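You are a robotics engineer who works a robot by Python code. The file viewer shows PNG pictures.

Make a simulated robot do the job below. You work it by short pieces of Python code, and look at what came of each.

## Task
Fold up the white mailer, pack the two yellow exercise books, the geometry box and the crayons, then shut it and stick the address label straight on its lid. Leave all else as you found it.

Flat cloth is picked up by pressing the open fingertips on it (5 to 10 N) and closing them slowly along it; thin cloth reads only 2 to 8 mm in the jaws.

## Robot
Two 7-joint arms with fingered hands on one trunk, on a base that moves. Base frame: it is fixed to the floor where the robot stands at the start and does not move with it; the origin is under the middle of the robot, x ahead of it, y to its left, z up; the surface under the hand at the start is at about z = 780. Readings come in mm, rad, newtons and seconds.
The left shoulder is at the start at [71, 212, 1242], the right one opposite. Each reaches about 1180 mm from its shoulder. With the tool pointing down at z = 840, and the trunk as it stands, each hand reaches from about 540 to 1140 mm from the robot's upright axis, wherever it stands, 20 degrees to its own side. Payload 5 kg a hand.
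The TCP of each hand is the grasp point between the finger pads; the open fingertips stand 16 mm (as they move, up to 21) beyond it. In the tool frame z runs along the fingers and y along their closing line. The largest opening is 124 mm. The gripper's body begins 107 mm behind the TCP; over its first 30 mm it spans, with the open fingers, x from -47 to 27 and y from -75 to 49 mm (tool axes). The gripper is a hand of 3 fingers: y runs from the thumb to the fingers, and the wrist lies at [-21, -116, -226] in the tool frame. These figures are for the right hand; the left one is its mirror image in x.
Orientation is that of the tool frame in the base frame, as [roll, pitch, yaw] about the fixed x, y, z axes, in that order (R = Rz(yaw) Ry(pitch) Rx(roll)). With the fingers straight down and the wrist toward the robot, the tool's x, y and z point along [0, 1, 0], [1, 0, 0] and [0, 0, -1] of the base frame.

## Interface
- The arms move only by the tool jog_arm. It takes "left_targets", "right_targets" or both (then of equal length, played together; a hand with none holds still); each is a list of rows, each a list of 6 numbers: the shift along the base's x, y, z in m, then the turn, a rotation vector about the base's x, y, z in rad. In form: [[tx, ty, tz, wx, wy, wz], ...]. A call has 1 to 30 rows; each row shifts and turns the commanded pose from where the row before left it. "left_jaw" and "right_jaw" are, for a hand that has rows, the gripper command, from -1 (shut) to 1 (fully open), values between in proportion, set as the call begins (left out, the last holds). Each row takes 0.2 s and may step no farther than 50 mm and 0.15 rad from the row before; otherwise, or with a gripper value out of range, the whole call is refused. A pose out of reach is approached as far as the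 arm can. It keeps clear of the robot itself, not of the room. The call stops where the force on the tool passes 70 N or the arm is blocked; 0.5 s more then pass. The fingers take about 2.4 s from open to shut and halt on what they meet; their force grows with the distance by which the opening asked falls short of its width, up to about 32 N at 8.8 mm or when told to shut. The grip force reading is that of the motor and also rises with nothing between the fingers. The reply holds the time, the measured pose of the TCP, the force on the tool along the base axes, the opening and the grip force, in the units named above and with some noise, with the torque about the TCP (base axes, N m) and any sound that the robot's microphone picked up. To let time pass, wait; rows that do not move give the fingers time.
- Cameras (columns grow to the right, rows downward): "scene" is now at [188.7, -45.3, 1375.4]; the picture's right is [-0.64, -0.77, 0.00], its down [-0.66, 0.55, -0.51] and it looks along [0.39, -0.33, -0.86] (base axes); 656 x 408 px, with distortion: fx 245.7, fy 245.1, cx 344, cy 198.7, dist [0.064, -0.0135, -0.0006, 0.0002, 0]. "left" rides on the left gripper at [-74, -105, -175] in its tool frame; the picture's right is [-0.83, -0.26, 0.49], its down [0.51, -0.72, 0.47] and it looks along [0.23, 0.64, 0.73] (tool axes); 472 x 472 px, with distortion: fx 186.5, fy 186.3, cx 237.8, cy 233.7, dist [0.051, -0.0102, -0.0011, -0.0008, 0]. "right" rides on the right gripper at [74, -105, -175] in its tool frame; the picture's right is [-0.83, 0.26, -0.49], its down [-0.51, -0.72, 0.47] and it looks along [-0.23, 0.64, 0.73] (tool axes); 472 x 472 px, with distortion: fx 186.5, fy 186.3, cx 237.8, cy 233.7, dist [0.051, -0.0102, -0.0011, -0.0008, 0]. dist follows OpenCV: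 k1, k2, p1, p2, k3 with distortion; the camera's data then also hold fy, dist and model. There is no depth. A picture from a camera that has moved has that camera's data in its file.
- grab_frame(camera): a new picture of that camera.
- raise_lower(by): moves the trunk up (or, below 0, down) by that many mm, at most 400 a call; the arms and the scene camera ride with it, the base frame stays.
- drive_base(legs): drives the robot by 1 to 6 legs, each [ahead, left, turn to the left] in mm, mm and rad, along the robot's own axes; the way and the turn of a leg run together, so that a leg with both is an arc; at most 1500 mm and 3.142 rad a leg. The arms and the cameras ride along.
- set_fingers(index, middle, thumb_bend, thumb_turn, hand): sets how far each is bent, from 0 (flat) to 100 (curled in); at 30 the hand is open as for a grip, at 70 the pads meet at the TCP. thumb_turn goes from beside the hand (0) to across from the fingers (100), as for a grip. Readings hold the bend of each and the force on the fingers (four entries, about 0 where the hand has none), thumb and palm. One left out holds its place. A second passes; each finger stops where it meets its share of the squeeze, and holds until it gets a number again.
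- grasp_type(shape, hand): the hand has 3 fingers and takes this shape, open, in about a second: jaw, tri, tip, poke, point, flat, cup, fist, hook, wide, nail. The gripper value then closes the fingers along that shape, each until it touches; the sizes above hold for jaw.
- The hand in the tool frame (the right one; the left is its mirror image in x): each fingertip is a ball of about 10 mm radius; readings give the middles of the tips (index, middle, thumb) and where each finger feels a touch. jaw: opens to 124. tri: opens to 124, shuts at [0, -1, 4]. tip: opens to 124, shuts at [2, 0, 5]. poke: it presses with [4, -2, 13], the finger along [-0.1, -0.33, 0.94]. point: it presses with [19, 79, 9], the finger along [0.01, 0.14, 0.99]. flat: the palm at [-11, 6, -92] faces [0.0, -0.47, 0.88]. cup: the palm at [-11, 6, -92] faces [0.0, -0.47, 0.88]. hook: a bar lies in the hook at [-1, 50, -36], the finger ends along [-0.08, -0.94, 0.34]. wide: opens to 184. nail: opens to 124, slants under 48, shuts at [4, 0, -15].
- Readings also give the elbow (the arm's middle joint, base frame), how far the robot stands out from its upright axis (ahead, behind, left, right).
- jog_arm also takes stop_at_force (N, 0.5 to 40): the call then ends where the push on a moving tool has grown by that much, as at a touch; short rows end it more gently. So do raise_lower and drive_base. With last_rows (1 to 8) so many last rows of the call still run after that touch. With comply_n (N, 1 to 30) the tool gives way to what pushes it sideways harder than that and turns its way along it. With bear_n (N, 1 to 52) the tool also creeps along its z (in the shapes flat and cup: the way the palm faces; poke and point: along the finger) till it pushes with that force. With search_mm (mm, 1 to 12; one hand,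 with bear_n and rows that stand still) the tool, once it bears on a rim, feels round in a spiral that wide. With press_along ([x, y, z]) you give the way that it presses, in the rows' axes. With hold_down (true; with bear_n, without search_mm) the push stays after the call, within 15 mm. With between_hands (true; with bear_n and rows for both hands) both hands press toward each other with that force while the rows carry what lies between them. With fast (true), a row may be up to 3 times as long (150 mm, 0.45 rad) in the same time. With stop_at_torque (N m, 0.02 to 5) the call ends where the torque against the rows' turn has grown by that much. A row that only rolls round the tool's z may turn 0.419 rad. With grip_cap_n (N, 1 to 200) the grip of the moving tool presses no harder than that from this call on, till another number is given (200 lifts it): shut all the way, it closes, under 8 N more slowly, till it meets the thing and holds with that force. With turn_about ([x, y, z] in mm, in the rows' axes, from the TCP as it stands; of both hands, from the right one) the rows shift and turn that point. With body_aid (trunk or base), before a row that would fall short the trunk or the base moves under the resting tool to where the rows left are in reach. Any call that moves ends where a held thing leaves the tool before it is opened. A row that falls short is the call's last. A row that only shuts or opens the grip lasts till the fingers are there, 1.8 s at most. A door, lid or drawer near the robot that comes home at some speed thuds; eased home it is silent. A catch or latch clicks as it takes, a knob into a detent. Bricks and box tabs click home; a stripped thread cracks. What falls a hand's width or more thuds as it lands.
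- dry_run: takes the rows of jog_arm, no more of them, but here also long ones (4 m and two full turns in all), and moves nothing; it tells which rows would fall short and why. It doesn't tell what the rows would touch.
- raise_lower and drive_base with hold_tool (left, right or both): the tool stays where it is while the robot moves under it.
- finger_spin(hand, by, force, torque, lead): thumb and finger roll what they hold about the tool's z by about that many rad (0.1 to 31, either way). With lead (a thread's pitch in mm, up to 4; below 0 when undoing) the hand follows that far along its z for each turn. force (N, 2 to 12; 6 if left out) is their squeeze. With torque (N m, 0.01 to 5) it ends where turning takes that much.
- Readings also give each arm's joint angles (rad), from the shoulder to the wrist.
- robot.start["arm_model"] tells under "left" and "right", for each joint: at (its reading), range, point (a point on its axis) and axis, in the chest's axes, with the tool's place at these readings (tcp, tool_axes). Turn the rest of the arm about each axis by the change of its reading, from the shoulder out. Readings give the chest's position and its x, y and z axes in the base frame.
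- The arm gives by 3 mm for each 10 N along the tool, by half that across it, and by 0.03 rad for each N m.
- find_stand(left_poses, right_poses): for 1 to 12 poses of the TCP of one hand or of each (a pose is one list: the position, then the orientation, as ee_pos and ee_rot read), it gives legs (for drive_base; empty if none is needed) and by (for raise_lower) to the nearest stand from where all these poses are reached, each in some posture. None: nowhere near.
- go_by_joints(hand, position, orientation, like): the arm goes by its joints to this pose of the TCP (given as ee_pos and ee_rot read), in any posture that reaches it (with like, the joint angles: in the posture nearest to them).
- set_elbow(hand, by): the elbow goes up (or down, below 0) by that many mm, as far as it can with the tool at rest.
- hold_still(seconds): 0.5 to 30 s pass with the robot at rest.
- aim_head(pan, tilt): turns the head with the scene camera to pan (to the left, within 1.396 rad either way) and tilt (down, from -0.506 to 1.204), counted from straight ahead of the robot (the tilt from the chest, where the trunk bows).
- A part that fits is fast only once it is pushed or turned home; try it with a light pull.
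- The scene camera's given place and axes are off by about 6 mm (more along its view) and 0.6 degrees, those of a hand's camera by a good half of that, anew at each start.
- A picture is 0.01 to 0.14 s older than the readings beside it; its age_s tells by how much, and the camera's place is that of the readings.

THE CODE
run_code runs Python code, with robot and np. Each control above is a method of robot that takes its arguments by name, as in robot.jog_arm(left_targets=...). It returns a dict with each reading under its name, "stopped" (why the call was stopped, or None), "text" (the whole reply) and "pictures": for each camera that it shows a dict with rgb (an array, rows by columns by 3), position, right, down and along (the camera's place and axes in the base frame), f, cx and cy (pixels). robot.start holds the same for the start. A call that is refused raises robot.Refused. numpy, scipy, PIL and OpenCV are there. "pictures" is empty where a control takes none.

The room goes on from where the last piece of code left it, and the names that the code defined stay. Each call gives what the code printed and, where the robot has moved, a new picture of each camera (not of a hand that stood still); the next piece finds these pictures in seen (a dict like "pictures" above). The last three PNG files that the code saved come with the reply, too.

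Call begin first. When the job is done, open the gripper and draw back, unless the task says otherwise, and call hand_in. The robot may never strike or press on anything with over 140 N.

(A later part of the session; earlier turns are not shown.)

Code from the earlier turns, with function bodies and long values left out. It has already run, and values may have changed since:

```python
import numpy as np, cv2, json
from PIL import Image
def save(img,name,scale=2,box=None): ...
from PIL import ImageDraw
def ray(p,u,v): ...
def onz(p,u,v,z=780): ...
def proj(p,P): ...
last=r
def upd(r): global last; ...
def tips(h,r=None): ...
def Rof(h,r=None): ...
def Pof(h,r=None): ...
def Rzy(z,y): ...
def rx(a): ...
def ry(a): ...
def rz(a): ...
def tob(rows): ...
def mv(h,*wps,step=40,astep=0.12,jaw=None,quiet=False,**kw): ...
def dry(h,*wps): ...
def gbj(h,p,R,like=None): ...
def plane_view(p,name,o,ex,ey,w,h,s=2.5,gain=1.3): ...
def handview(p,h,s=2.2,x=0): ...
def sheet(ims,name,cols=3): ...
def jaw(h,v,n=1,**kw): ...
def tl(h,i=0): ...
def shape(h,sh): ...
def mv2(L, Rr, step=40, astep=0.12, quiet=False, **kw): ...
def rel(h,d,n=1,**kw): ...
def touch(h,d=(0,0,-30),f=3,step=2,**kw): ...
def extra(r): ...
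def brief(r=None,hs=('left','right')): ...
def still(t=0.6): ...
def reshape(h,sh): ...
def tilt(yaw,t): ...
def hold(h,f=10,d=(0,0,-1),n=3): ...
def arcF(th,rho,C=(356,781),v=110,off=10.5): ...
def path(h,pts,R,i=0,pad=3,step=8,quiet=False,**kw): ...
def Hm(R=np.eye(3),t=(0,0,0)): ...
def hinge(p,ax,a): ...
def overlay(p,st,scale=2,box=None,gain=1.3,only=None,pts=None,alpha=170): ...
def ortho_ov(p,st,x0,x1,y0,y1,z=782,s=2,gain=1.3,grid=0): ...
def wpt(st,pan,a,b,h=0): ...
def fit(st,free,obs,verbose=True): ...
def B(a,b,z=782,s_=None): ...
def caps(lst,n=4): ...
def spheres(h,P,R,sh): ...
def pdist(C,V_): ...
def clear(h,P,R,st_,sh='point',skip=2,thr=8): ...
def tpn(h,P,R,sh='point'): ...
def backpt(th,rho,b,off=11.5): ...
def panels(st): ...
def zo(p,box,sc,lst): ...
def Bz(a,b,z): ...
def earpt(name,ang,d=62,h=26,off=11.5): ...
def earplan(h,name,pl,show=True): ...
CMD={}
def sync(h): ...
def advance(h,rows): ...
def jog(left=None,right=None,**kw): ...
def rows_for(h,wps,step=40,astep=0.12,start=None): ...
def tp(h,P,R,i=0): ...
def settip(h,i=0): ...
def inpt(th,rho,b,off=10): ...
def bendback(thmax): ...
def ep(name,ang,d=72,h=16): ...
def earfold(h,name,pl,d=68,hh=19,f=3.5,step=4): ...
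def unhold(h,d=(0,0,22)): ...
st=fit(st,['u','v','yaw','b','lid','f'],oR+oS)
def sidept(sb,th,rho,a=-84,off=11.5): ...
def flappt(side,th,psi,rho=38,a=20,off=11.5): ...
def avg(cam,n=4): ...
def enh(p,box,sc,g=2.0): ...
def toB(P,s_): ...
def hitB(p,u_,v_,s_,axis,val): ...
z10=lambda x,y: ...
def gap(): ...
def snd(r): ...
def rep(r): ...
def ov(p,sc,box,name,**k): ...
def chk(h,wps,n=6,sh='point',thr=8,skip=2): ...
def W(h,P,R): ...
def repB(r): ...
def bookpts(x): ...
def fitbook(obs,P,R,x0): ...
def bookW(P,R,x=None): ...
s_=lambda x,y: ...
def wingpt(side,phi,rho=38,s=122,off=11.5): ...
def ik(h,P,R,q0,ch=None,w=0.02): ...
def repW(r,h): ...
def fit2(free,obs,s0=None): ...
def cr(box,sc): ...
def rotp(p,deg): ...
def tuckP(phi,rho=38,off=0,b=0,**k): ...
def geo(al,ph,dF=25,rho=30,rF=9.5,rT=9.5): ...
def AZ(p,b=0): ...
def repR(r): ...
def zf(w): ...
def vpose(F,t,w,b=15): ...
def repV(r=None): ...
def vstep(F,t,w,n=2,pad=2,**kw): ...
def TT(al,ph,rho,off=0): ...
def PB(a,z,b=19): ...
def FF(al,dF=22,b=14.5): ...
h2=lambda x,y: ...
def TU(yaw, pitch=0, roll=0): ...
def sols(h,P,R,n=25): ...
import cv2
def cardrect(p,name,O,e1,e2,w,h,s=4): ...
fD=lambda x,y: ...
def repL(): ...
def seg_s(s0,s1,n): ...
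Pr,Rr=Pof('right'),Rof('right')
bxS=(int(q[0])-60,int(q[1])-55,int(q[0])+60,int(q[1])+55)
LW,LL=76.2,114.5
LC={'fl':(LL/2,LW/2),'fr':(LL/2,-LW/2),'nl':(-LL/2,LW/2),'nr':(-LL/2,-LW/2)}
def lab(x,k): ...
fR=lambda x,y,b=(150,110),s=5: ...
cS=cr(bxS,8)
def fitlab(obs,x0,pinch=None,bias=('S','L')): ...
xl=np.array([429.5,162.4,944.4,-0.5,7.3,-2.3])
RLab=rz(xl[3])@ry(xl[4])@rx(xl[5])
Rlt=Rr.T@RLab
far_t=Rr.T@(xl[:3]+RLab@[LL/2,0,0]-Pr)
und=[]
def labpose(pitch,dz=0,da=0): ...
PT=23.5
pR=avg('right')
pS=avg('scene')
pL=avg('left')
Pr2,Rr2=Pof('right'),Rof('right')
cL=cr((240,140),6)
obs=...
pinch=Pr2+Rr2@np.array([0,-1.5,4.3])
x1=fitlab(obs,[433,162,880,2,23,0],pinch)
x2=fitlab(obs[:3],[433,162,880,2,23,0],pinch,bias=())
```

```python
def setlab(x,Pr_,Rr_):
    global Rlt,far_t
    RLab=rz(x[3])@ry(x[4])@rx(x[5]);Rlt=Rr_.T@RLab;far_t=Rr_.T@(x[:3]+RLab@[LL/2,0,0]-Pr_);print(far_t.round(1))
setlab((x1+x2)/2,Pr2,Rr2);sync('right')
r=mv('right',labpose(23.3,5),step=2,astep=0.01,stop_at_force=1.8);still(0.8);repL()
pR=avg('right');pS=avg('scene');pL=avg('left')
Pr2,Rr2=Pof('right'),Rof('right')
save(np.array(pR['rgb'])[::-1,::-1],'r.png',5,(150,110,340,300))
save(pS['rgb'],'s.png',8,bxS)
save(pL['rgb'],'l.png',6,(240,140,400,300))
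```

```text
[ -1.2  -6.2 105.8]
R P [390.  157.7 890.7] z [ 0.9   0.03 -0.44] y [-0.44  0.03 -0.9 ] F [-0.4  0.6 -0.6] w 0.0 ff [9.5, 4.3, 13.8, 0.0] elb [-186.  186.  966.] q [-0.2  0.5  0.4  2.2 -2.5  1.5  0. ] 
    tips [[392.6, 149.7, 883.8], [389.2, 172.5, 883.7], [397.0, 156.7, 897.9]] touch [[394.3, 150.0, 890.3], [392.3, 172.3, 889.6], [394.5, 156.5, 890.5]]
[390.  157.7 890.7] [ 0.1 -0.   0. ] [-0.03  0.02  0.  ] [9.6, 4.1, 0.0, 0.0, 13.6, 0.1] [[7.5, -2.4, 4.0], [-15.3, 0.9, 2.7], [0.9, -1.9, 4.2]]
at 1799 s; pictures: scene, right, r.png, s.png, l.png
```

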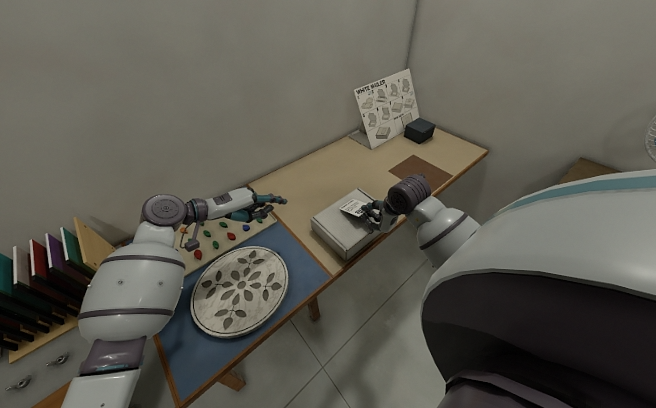

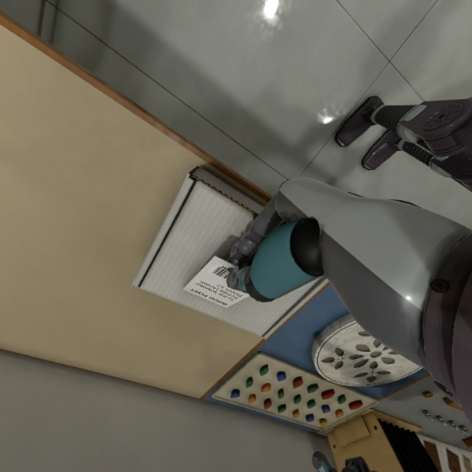

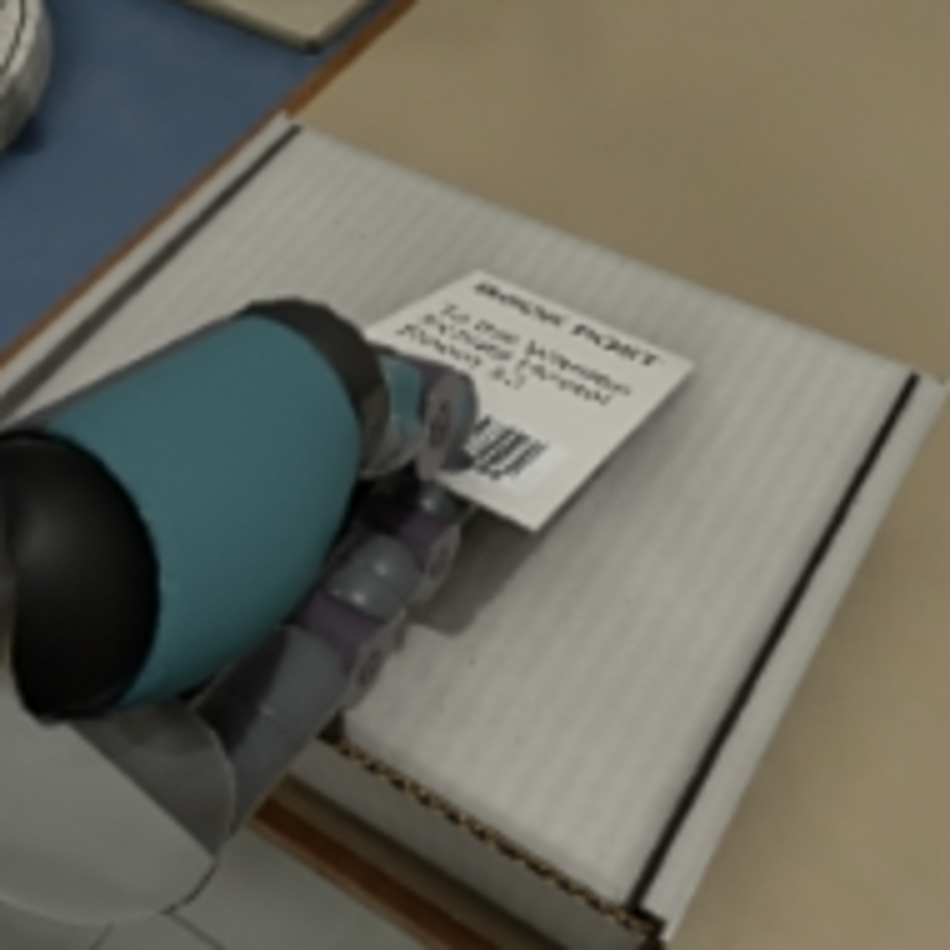

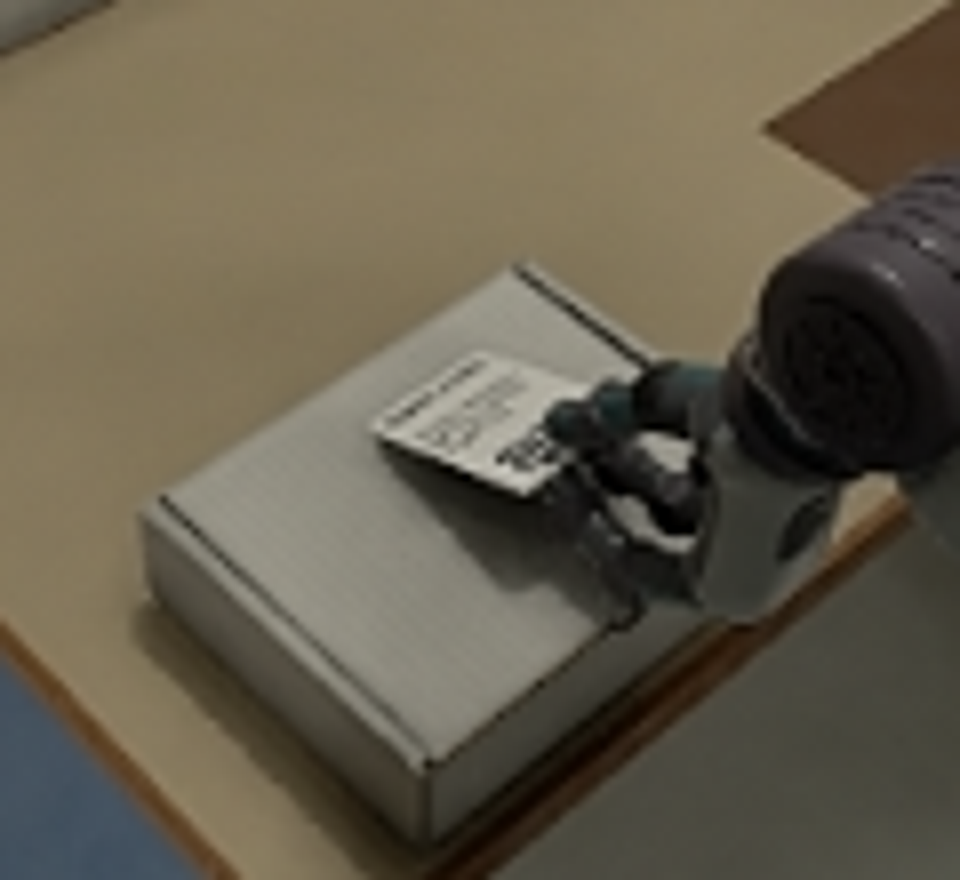

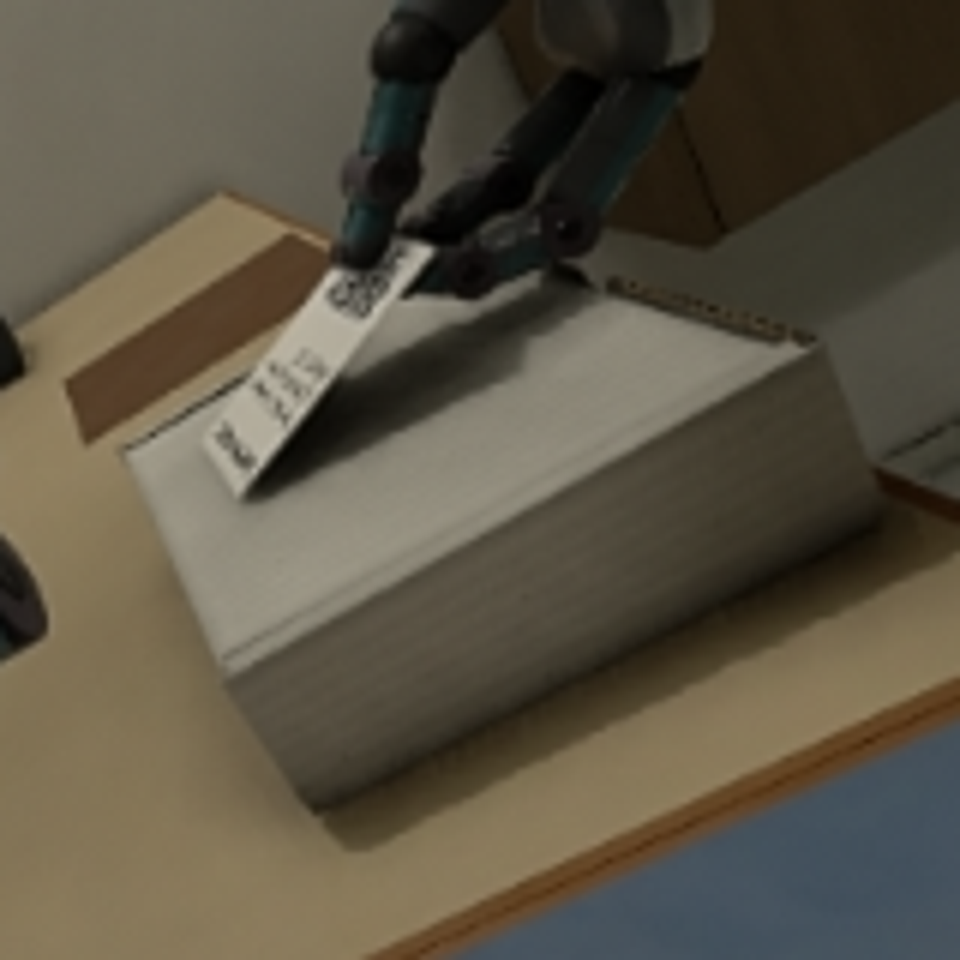

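```python
r=mv('right',labpose(23.3,-0.8),step=1,astep=0.01,stop_at_force=1.8);still(0.8);repL()
pR=avg('right');pS=avg('scene');pL=avg('left')
Pr2,Rr2=Pof('right'),Rof('right')
def orthoB(p,name,z=845,a0=-110,a1=110,b0=-135,b1=135,s=4,gain=1.3,grid=20):
    A_,B_=np.meshgrid(np.arange(a1,a0,-1/s),np.arange(b1,b0,-1/s),indexing='ij')
    Pw=np.array([st['u'],st['v'],0])+np.stack([A_,B_,np.zeros_like(A_)],-1)@rz(st['yaw']).T+[0,0,z]
    q=np.array(proj(p,Pw.reshape(-1,3))).reshape(A_.shape+(2,)).astype(np.float32)
    im=cv2.remap(np.array(p['rgb']).astype(np.float32),q[...,0],q[...,1],cv2.INTER_CUBIC)
    I=Image.fromarray(np.clip(im*gain,0,255).astype(np.uint8));d=ImageDraw.Draw(I,'RGBA')
    if grid:
        for a in np.arange(-200,200,grid):
            d.line([(0,(a1-a)*s),(I.width,(a1-a)*s)],fill=(255,0,0,70));d.text((2,(a1-a)*s),str(a),fill=(0,0,255,255))
            d.line([((b1-a)*s,0),((b1-a)*s,I.height)],fill=(255,0,0,70));d.text(((b1-a)*s,2),str(a),fill=(0,0,255,255))
    I.save(name);return im
orthoB(pR,'r.png');orthoB(pS,'s.png')
save(pL['rgb'],'l.png',6,(240,140,400,300))
```

```text
R P [390.5 158.5 884. ] z [ 0.9   0.03 -0.44] y [-0.44  0.03 -0.9 ] F [ 0.  -0.1  0.4] w 0.0 ff [9.4, 4.2, 13.7, 0.0] elb [-188.  187.  967.] q [-0.2  0.5  0.4  2.1 -2.5  1.4  0. ] 
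    tips [[393.2, 150.5, 877.1], [389.7, 173.3, 877.0], [397.5, 157.5, 891.2]] touch [[395.3, 150.5, 883.8], [392.7, 174.9, 882.9], [395.0, 157.5, 884.1]]
[390.5 158.6 884.1] [-0.1 -0.1 -0.1] [ 0.   -0.03 -0.03] [9.4, 4.2, 0.0, 0.1, 13.6, 0.1] [[8.7, -2.1, 3.8], [-15.2, -0.5, 2.8], [0.4, -2.2, 4.4]]
at 1802 s; pictures: scene, right, r.png, s.png, l.png
```

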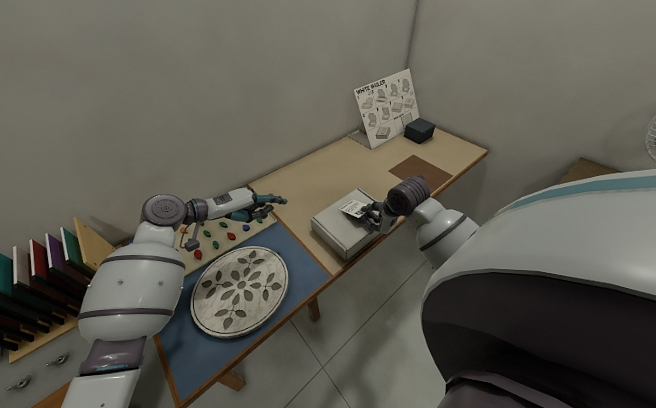

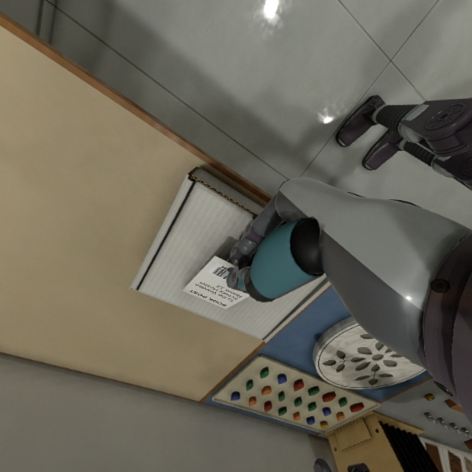

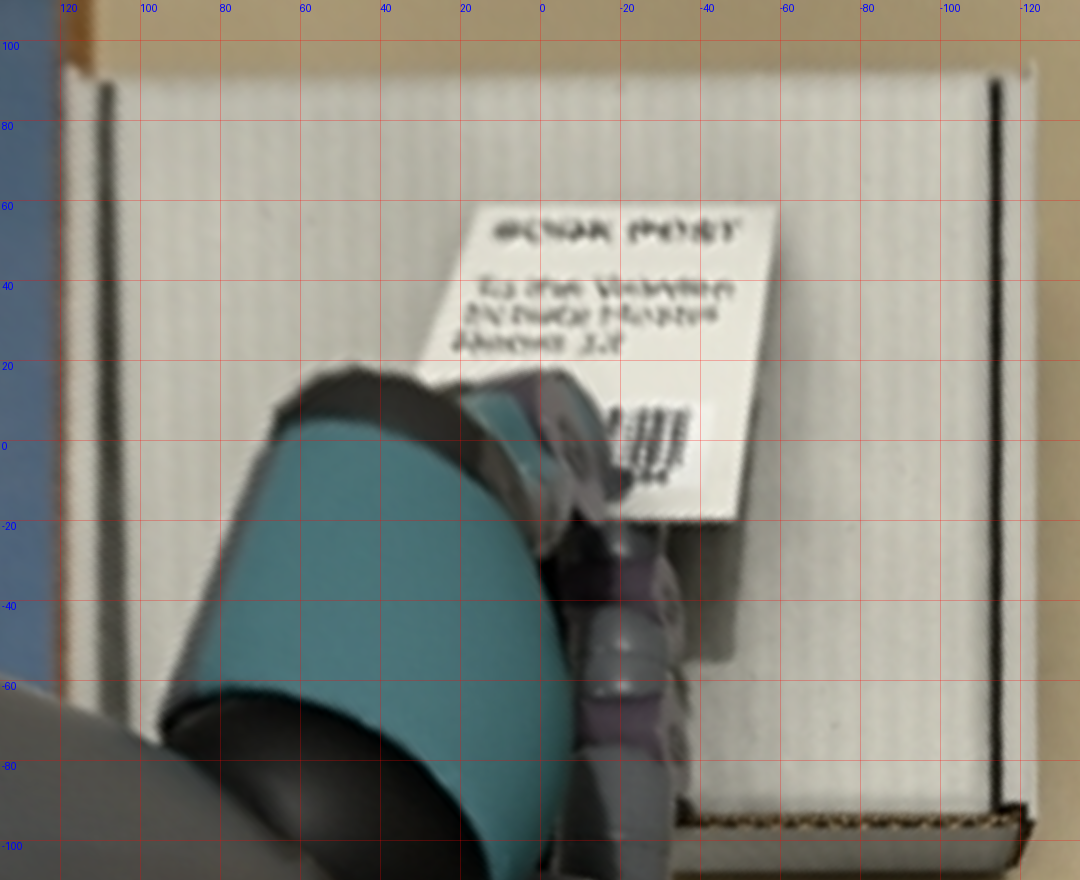

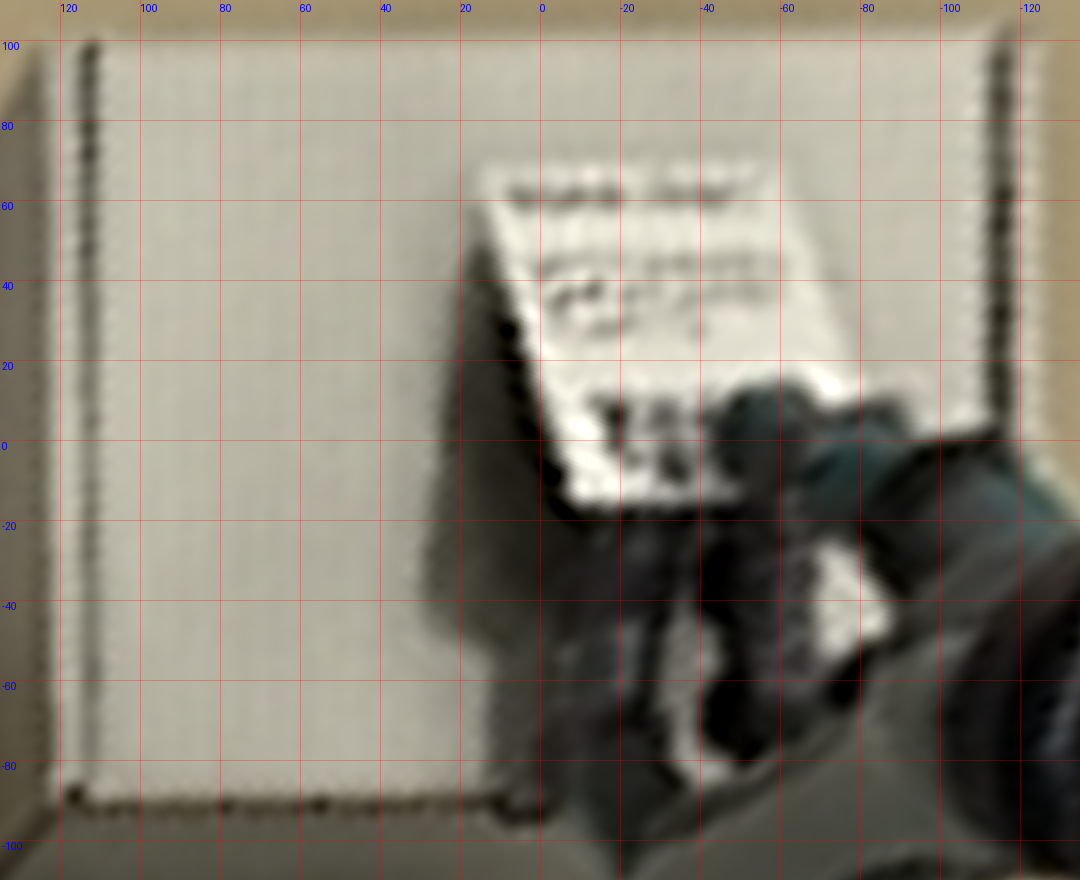

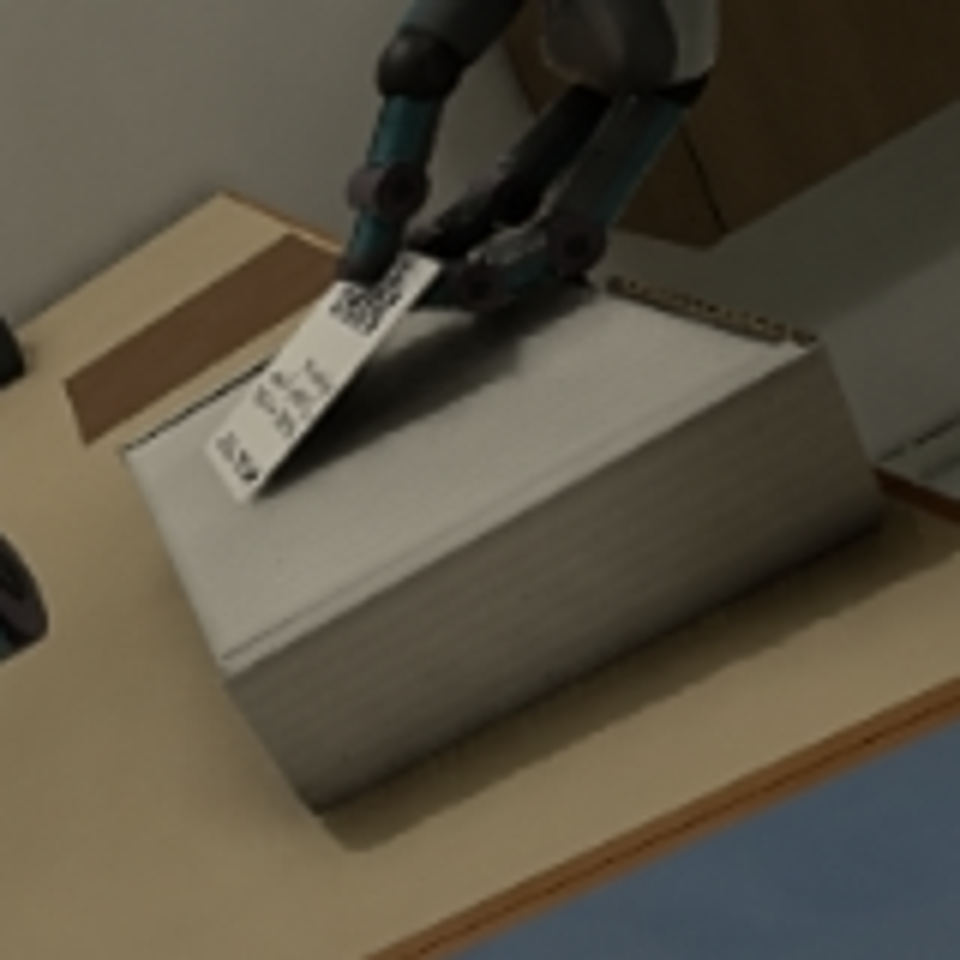

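```python
sync('left');settip('left',0);RL=tilt(-100,12)
wps=[W('left',B(90,90,960),tilt(-95,20)),W('left',B(57,-21,915),RL),W('left',B(56,-21,872),RL)]
chk('left',wps,thr=6);dry('left',*wps)
r=mv('left',*wps[:2],step=20,astep=0.06,stop_at_force=3)
if not r['stopped']: r=mv('left',wps[2],step=4,stop_at_force=2)
still(0.6);print(toB(tips('left')[0],st).round(1));repL()
pR=avg('right');pS=avg('scene')
save(np.array(pR['rgb'])[::-1,::-1],'r.png',5,(150,90,340,280))
save(pS['rgb'],'s.png',8,bxS)
```

```text
every row is in reach
L P [518.7 232.  899.3] z [-0.04 -0.21 -0.98] y [-0.17 -0.96  0.21] F [-0.8 -0.2  0. ] w 0.4 ff [0.1, 0.0, 0.0, 0.0] elb [ 311.  743. 1126.] q [ 1.1 -0.1 -1.2  1.   1.5 -1.  -1. ] 
    tips [[486.2, 161.5, 915.7], [536.6, 251.7, 965.5], [490.9, 207.3, 938.6]] 
L P [515.8 232.6 856. ] z [-0.04 -0.2  -0.98] y [-0.17 -0.96  0.21] F [-0.3 -0.6  0.4] w 0.4 ff [0.0, 0.0, 0.0, 0.0] elb [ 324.  742. 1152.] q [ 1.2 -0.2 -1.5  0.9  1.8 -0.8 -1.1] 
    tips [[483.4, 162.1, 872.2], [534.2, 251.9, 922.1], [488.3, 207.8, 895.4]] 
[ 56.3 -19.9  90.8]
[390.4 158.1 884.3] [ 0.1  0.3 -0. ] [-0.01 -0.02 -0.01] [10.1, 3.4, 0.0, 0.1, 13.7, 0.0] [[7.1, -2.0, 3.6], [-16.1, 0.0, 3.0], [-0.3, -2.5, 5.6]]
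at 1815 s; pictures: scene, left, r.png, s.png
```

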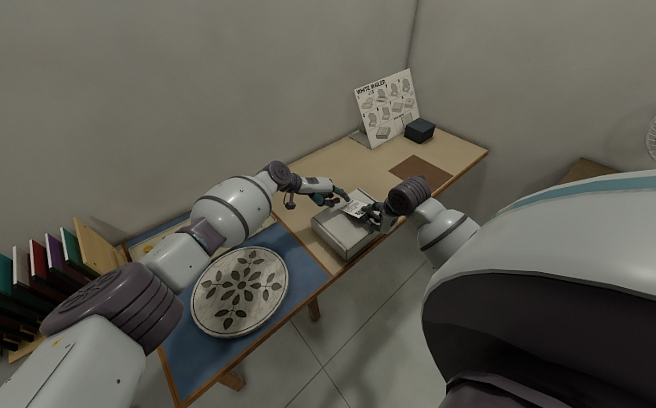

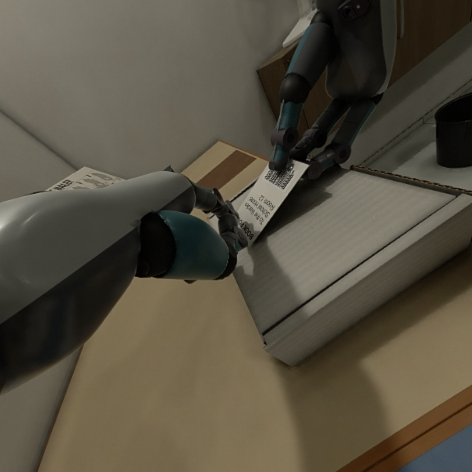

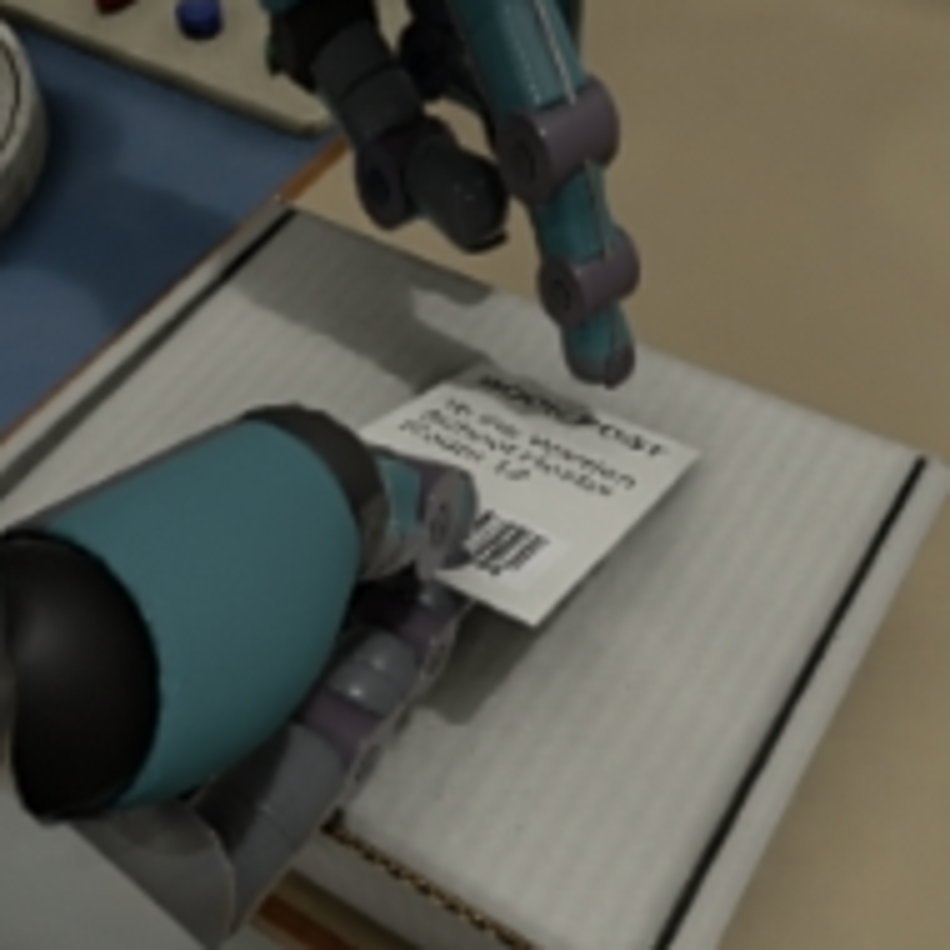

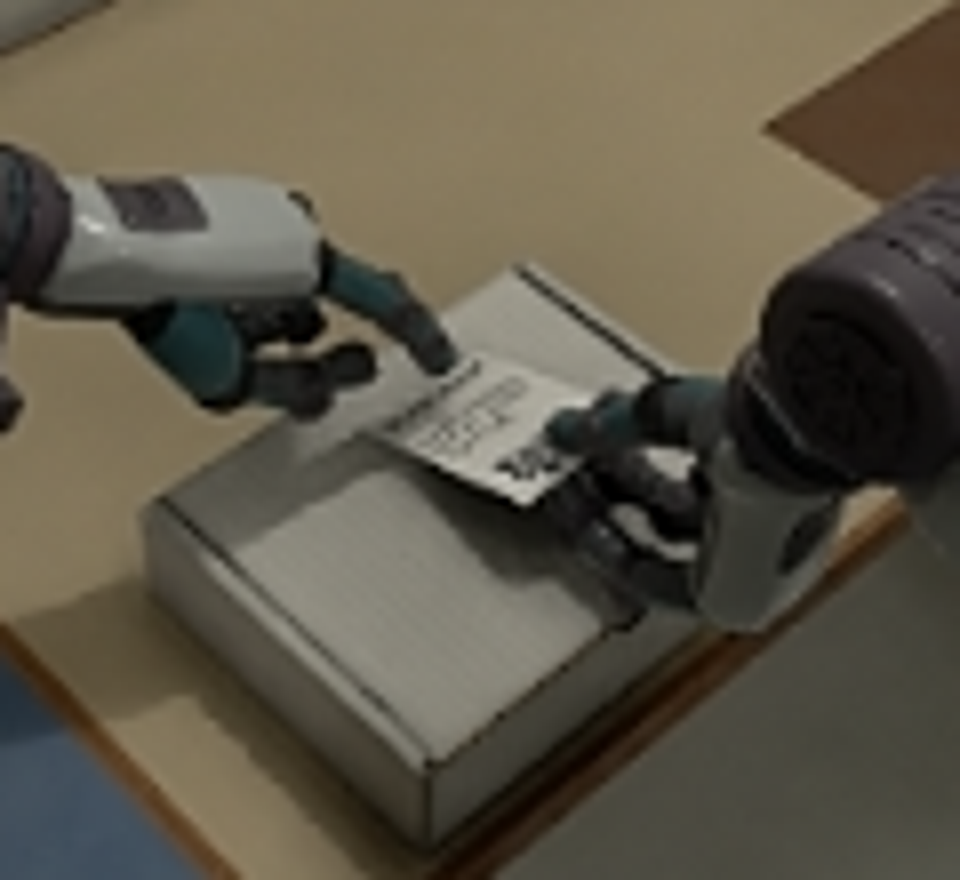

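```python
q=np.array(proj(pR,tips('left')[0])).ravel();print(((471-q[0]-150+0.5)*5).round(),((471-q[1]-90+0.5)*5).round())
sync('left')
r=path('left',[B(55,-21,861)],RL,step=2,pad=0,stop_at_force=1.8,quiet=True)
r=touch('left',(0,0,-12),f=2,step=1)
r=still(0.6);print(toB(tips('left')[0],st).round(1),r['left_mean force'],r['left_finger forces'],r.get('left_touch'));repL()
pR=avg('right')
save(np.array(pR['rgb'])[::-1,::-1],'r.png',5,(150,90,340,280))
```

```text
591.0 332.0
STOPPED: stopped in row 7 (left hand): the force on the tool changed by as much as was asked; the commanded pose now li
L P [516.2 231.7 840.4] z [-0.03 -0.21 -0.98] y [-0.17 -0.96  0.21] F [ 0.2 -0.2  1.1] w 118.9 ff [1.4, 0.0, 0.0, 0.0] elb [ 315.  740. 1139.] q [ 1.2 -0.2 -1.5  0.8  1.8 -0.8 -1.1] 
    tips [[484.6, 160.5, 856.8], [534.0, 251.6, 906.5], [488.4, 207.0, 879.8]] touch [[479.5, 157.4, 849.7], None, None]
[ 55.6 -22.4  74.9] [0.06, -0.17, 1.49] [1.6, 0.0, 0.0, 0.1, 0.0, 0.1] [[-23.3, 79.5, 8.4], None, None]
[390.2 158.1 884.3] [-0.4  0.5  0. ] [ 0.02 -0.02  0.03] [10.7, 3.0, 0.0, 0.0, 13.6, 0.0] [[6.8, -1.1, 4.7], [-16.3, -1.3, 3.1], [-0.3, -2.3, 3.6]]
at 1820 s; pictures: scene, left, r.png
```

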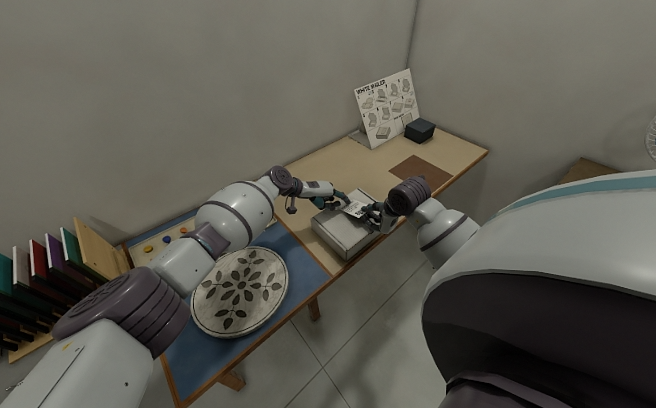

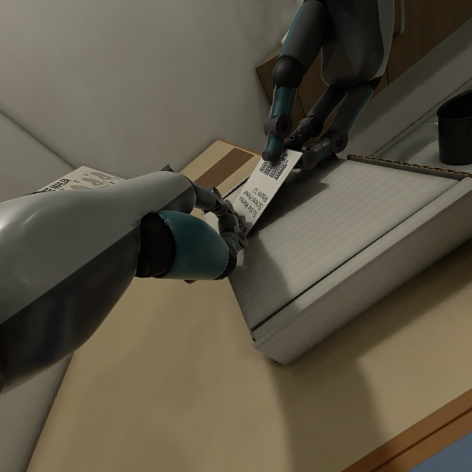

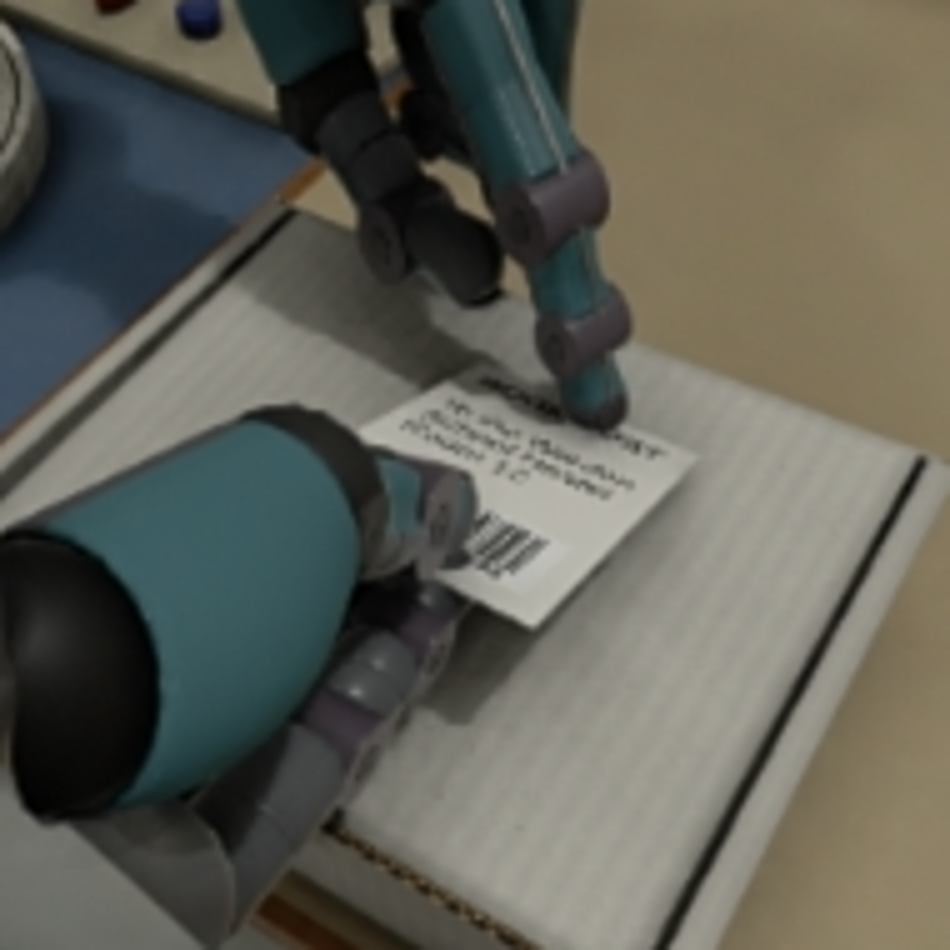

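```python
r=hold('left',3)
print(last['right_bend'])
r=upd(robot.set_fingers(thumb_bend=52,hand='right'));print(r['stopped'],snd(r));brief(r,('right','left'));print(r['right_bend'])
repL()
pR=avg('right')
save(np.array(pR['rgb'])[::-1,::-1],'r.png',5,(150,90,340,280))
pL=avg('left');save(pL['rgb'],'l.png',5,(200,90,390,280))
```

```text
L P [516.6 231.9 840.1] z [-0.03 -0.21 -0.98] y [-0.17 -0.96  0.22] F [ 0.6 -0.3  2.4] w 0.2 ff [2.5, 0.0, 0.0, 0.0] elb [ 315.  740. 1139.] q [ 1.2 -0.2 -1.5  0.8  1.8 -0.8 -1.1] 
    tips [[485.0, 160.7, 856.7], [534.4, 251.9, 906.2], [488.8, 207.3, 879.5]] touch [[478.9, 156.5, 849.9], None, None]
  * left_still pressing with : 3
[70.0, 71.0, 70.0, 100.0]
None []
R P [390.1 158.2 884.4] z [ 0.9   0.03 -0.44] y [-0.44  0.03 -0.9 ] F [-0.1 -0.1 -0.4] w 30.1 ff [0.5, 0.0, 0.1, 0.1] elb [-188.  189.  964.] q [-0.2  0.5  0.4  2.1 -2.5  1.4  0. ] 
    tips [[393.8, 151.2, 877.3], [389.9, 173.6, 876.7], [412.0, 160.2, 917.5]] touch [[396.5, 151.9, 885.4], None, None]
L P [516.4 231.7 840.5] z [-0.04 -0.21 -0.98] y [-0.17 -0.96  0.22] F [0.5 0.2 3.2] w 0.2 ff [3.4, 0.0, 0.0, 0.1] elb [ 315.  738. 1139.] q [ 1.2 -0.2 -1.4  0.8  1.8 -0.8 -1.1] 
    tips [[484.5, 161.3, 857.1], [534.4, 251.8, 906.5], [488.7, 207.2, 880.0]] touch [[478.4, 155.8, 850.6], None, None]
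  * left_still pressing with : 3
[69.0, 71.0, 54.0, 100.0]
[390.1 158.1 884.3] [-0.4  0.3 -0.6] [0.02 0.03 0.01] [0.4, 0.0, 0.0, 0.0, 0.0, 0.0] [[6.8, -3.5, 5.1], None, None]
at 1822 s; pictures: scene, right, left, r.png, l.png
```

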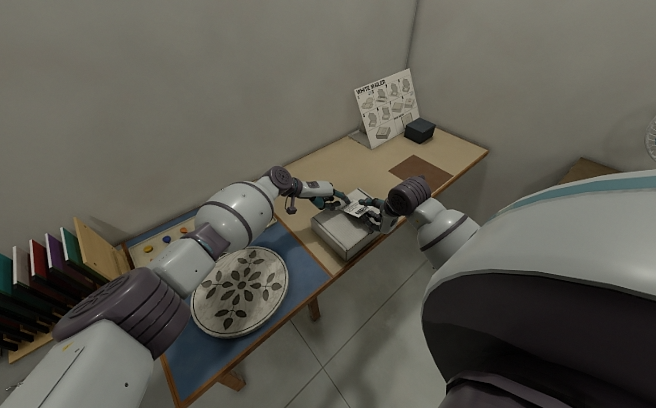

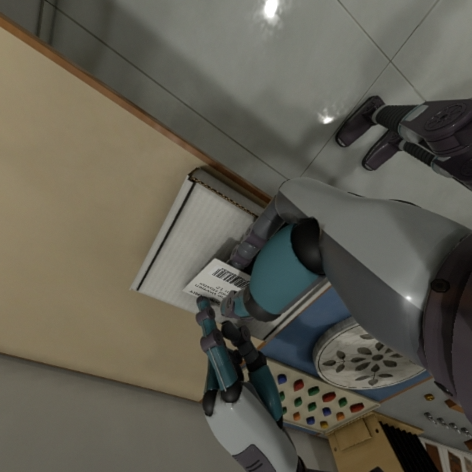

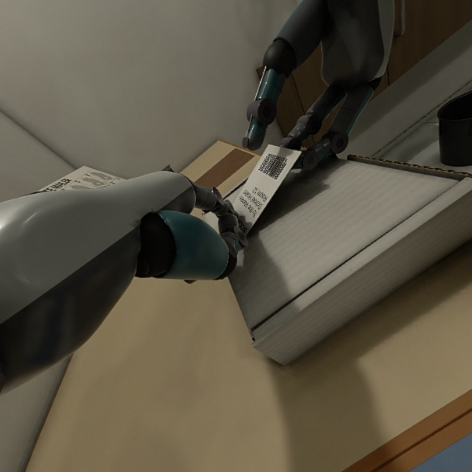

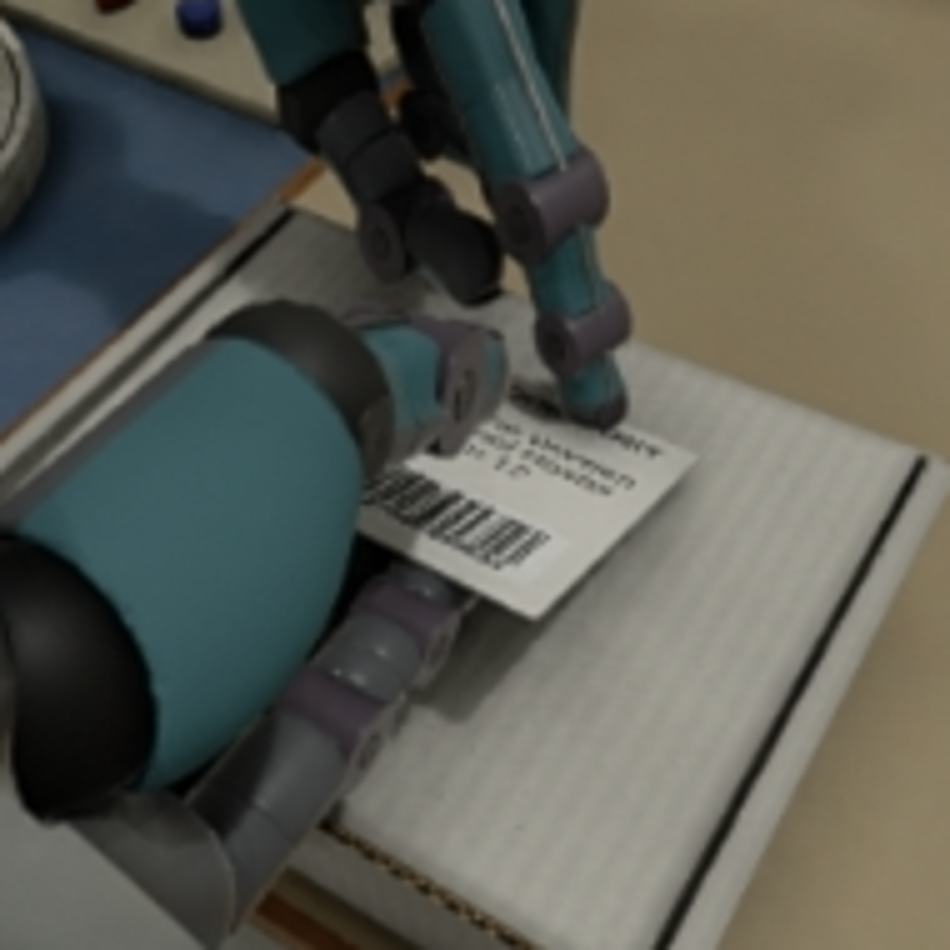

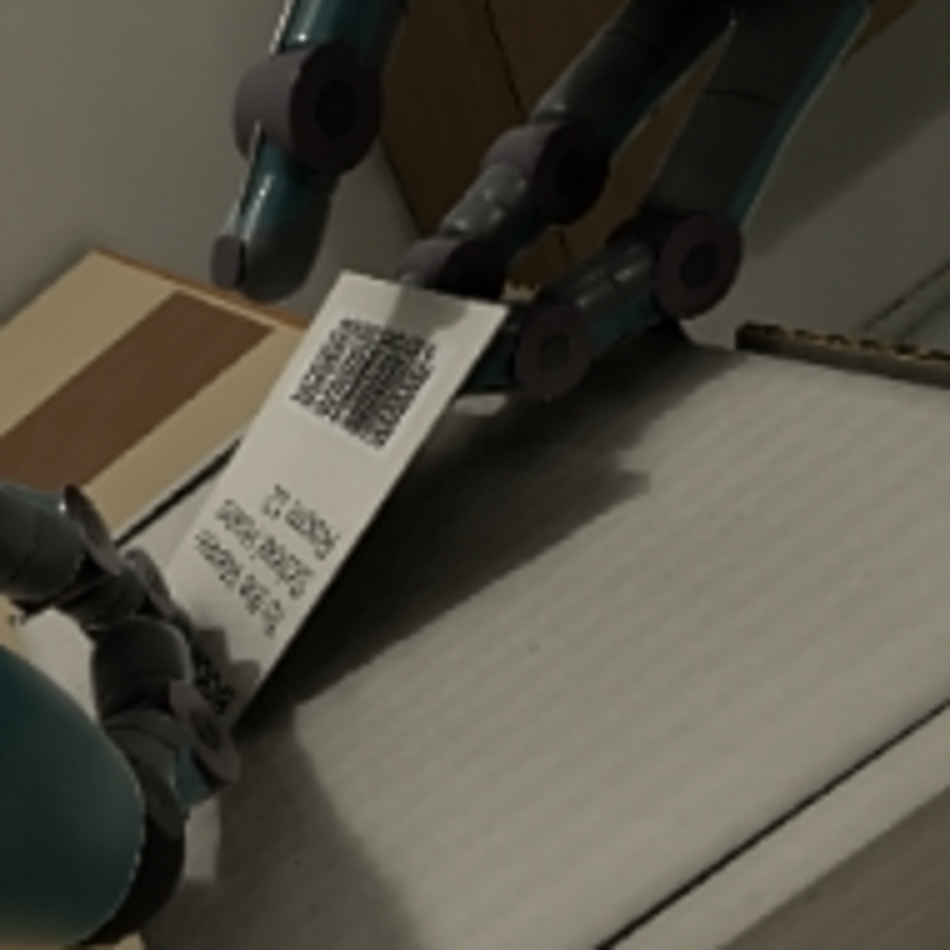

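```python
sync('right');P0,R0=CMD['right'];ea_=rz(st['yaw'])[:,0]
r=mv('right',(P0-12*ea_,R0),step=1,stop_at_force=2.5,quiet=True);repL()
p1_=avg('left');save(p1_['rgb'],'l1.png',4,(200,90,390,280))
r=mv('right',(P0-26*ea_,R0),step=0.7,stop_at_force=2.5,quiet=True);print(snd(r));repL();brief(r,('left',))
pR=avg('right');orthoB(pR,'r.png')
pL=avg('left');save(pL['rgb'],'l.png',4,(200,90,390,280))
```

```text
[375.7 156.9 884.3] [-0.  -0.2 -0.2] [ 0.01  0.01 -0.01] [0.2, 0.0, 0.0, 0.1, 0.0, 0.1] None
[]
[361.8 158.  883.9] [-0.1 -0.4  0.2] [ 0.01 -0.01  0.01] [0.0, 0.0, 0.1, 0.0, 0.1, 0.0] None
L P [515.5 231.2 835.9] z [-0.03 -0.21 -0.98] y [-0.17 -0.96  0.22] F [0.1 0.1 3.1] w 118.7 ff [2.4, 0.0, 0.0, 0.0] elb [ 314.  736. 1136.] q [ 1.2 -0.2 -1.4  0.8  1.8 -0.8 -1.1] 
    tips [[484.2, 159.7, 853.5], [533.4, 251.2, 902.0], [487.8, 206.6, 875.3]] touch [[484.4, 158.9, 845.2], None, None]
  * left_still pressing with : 3
at 1831 s; pictures: scene, right, left, l1.png, r.png, l.png
```

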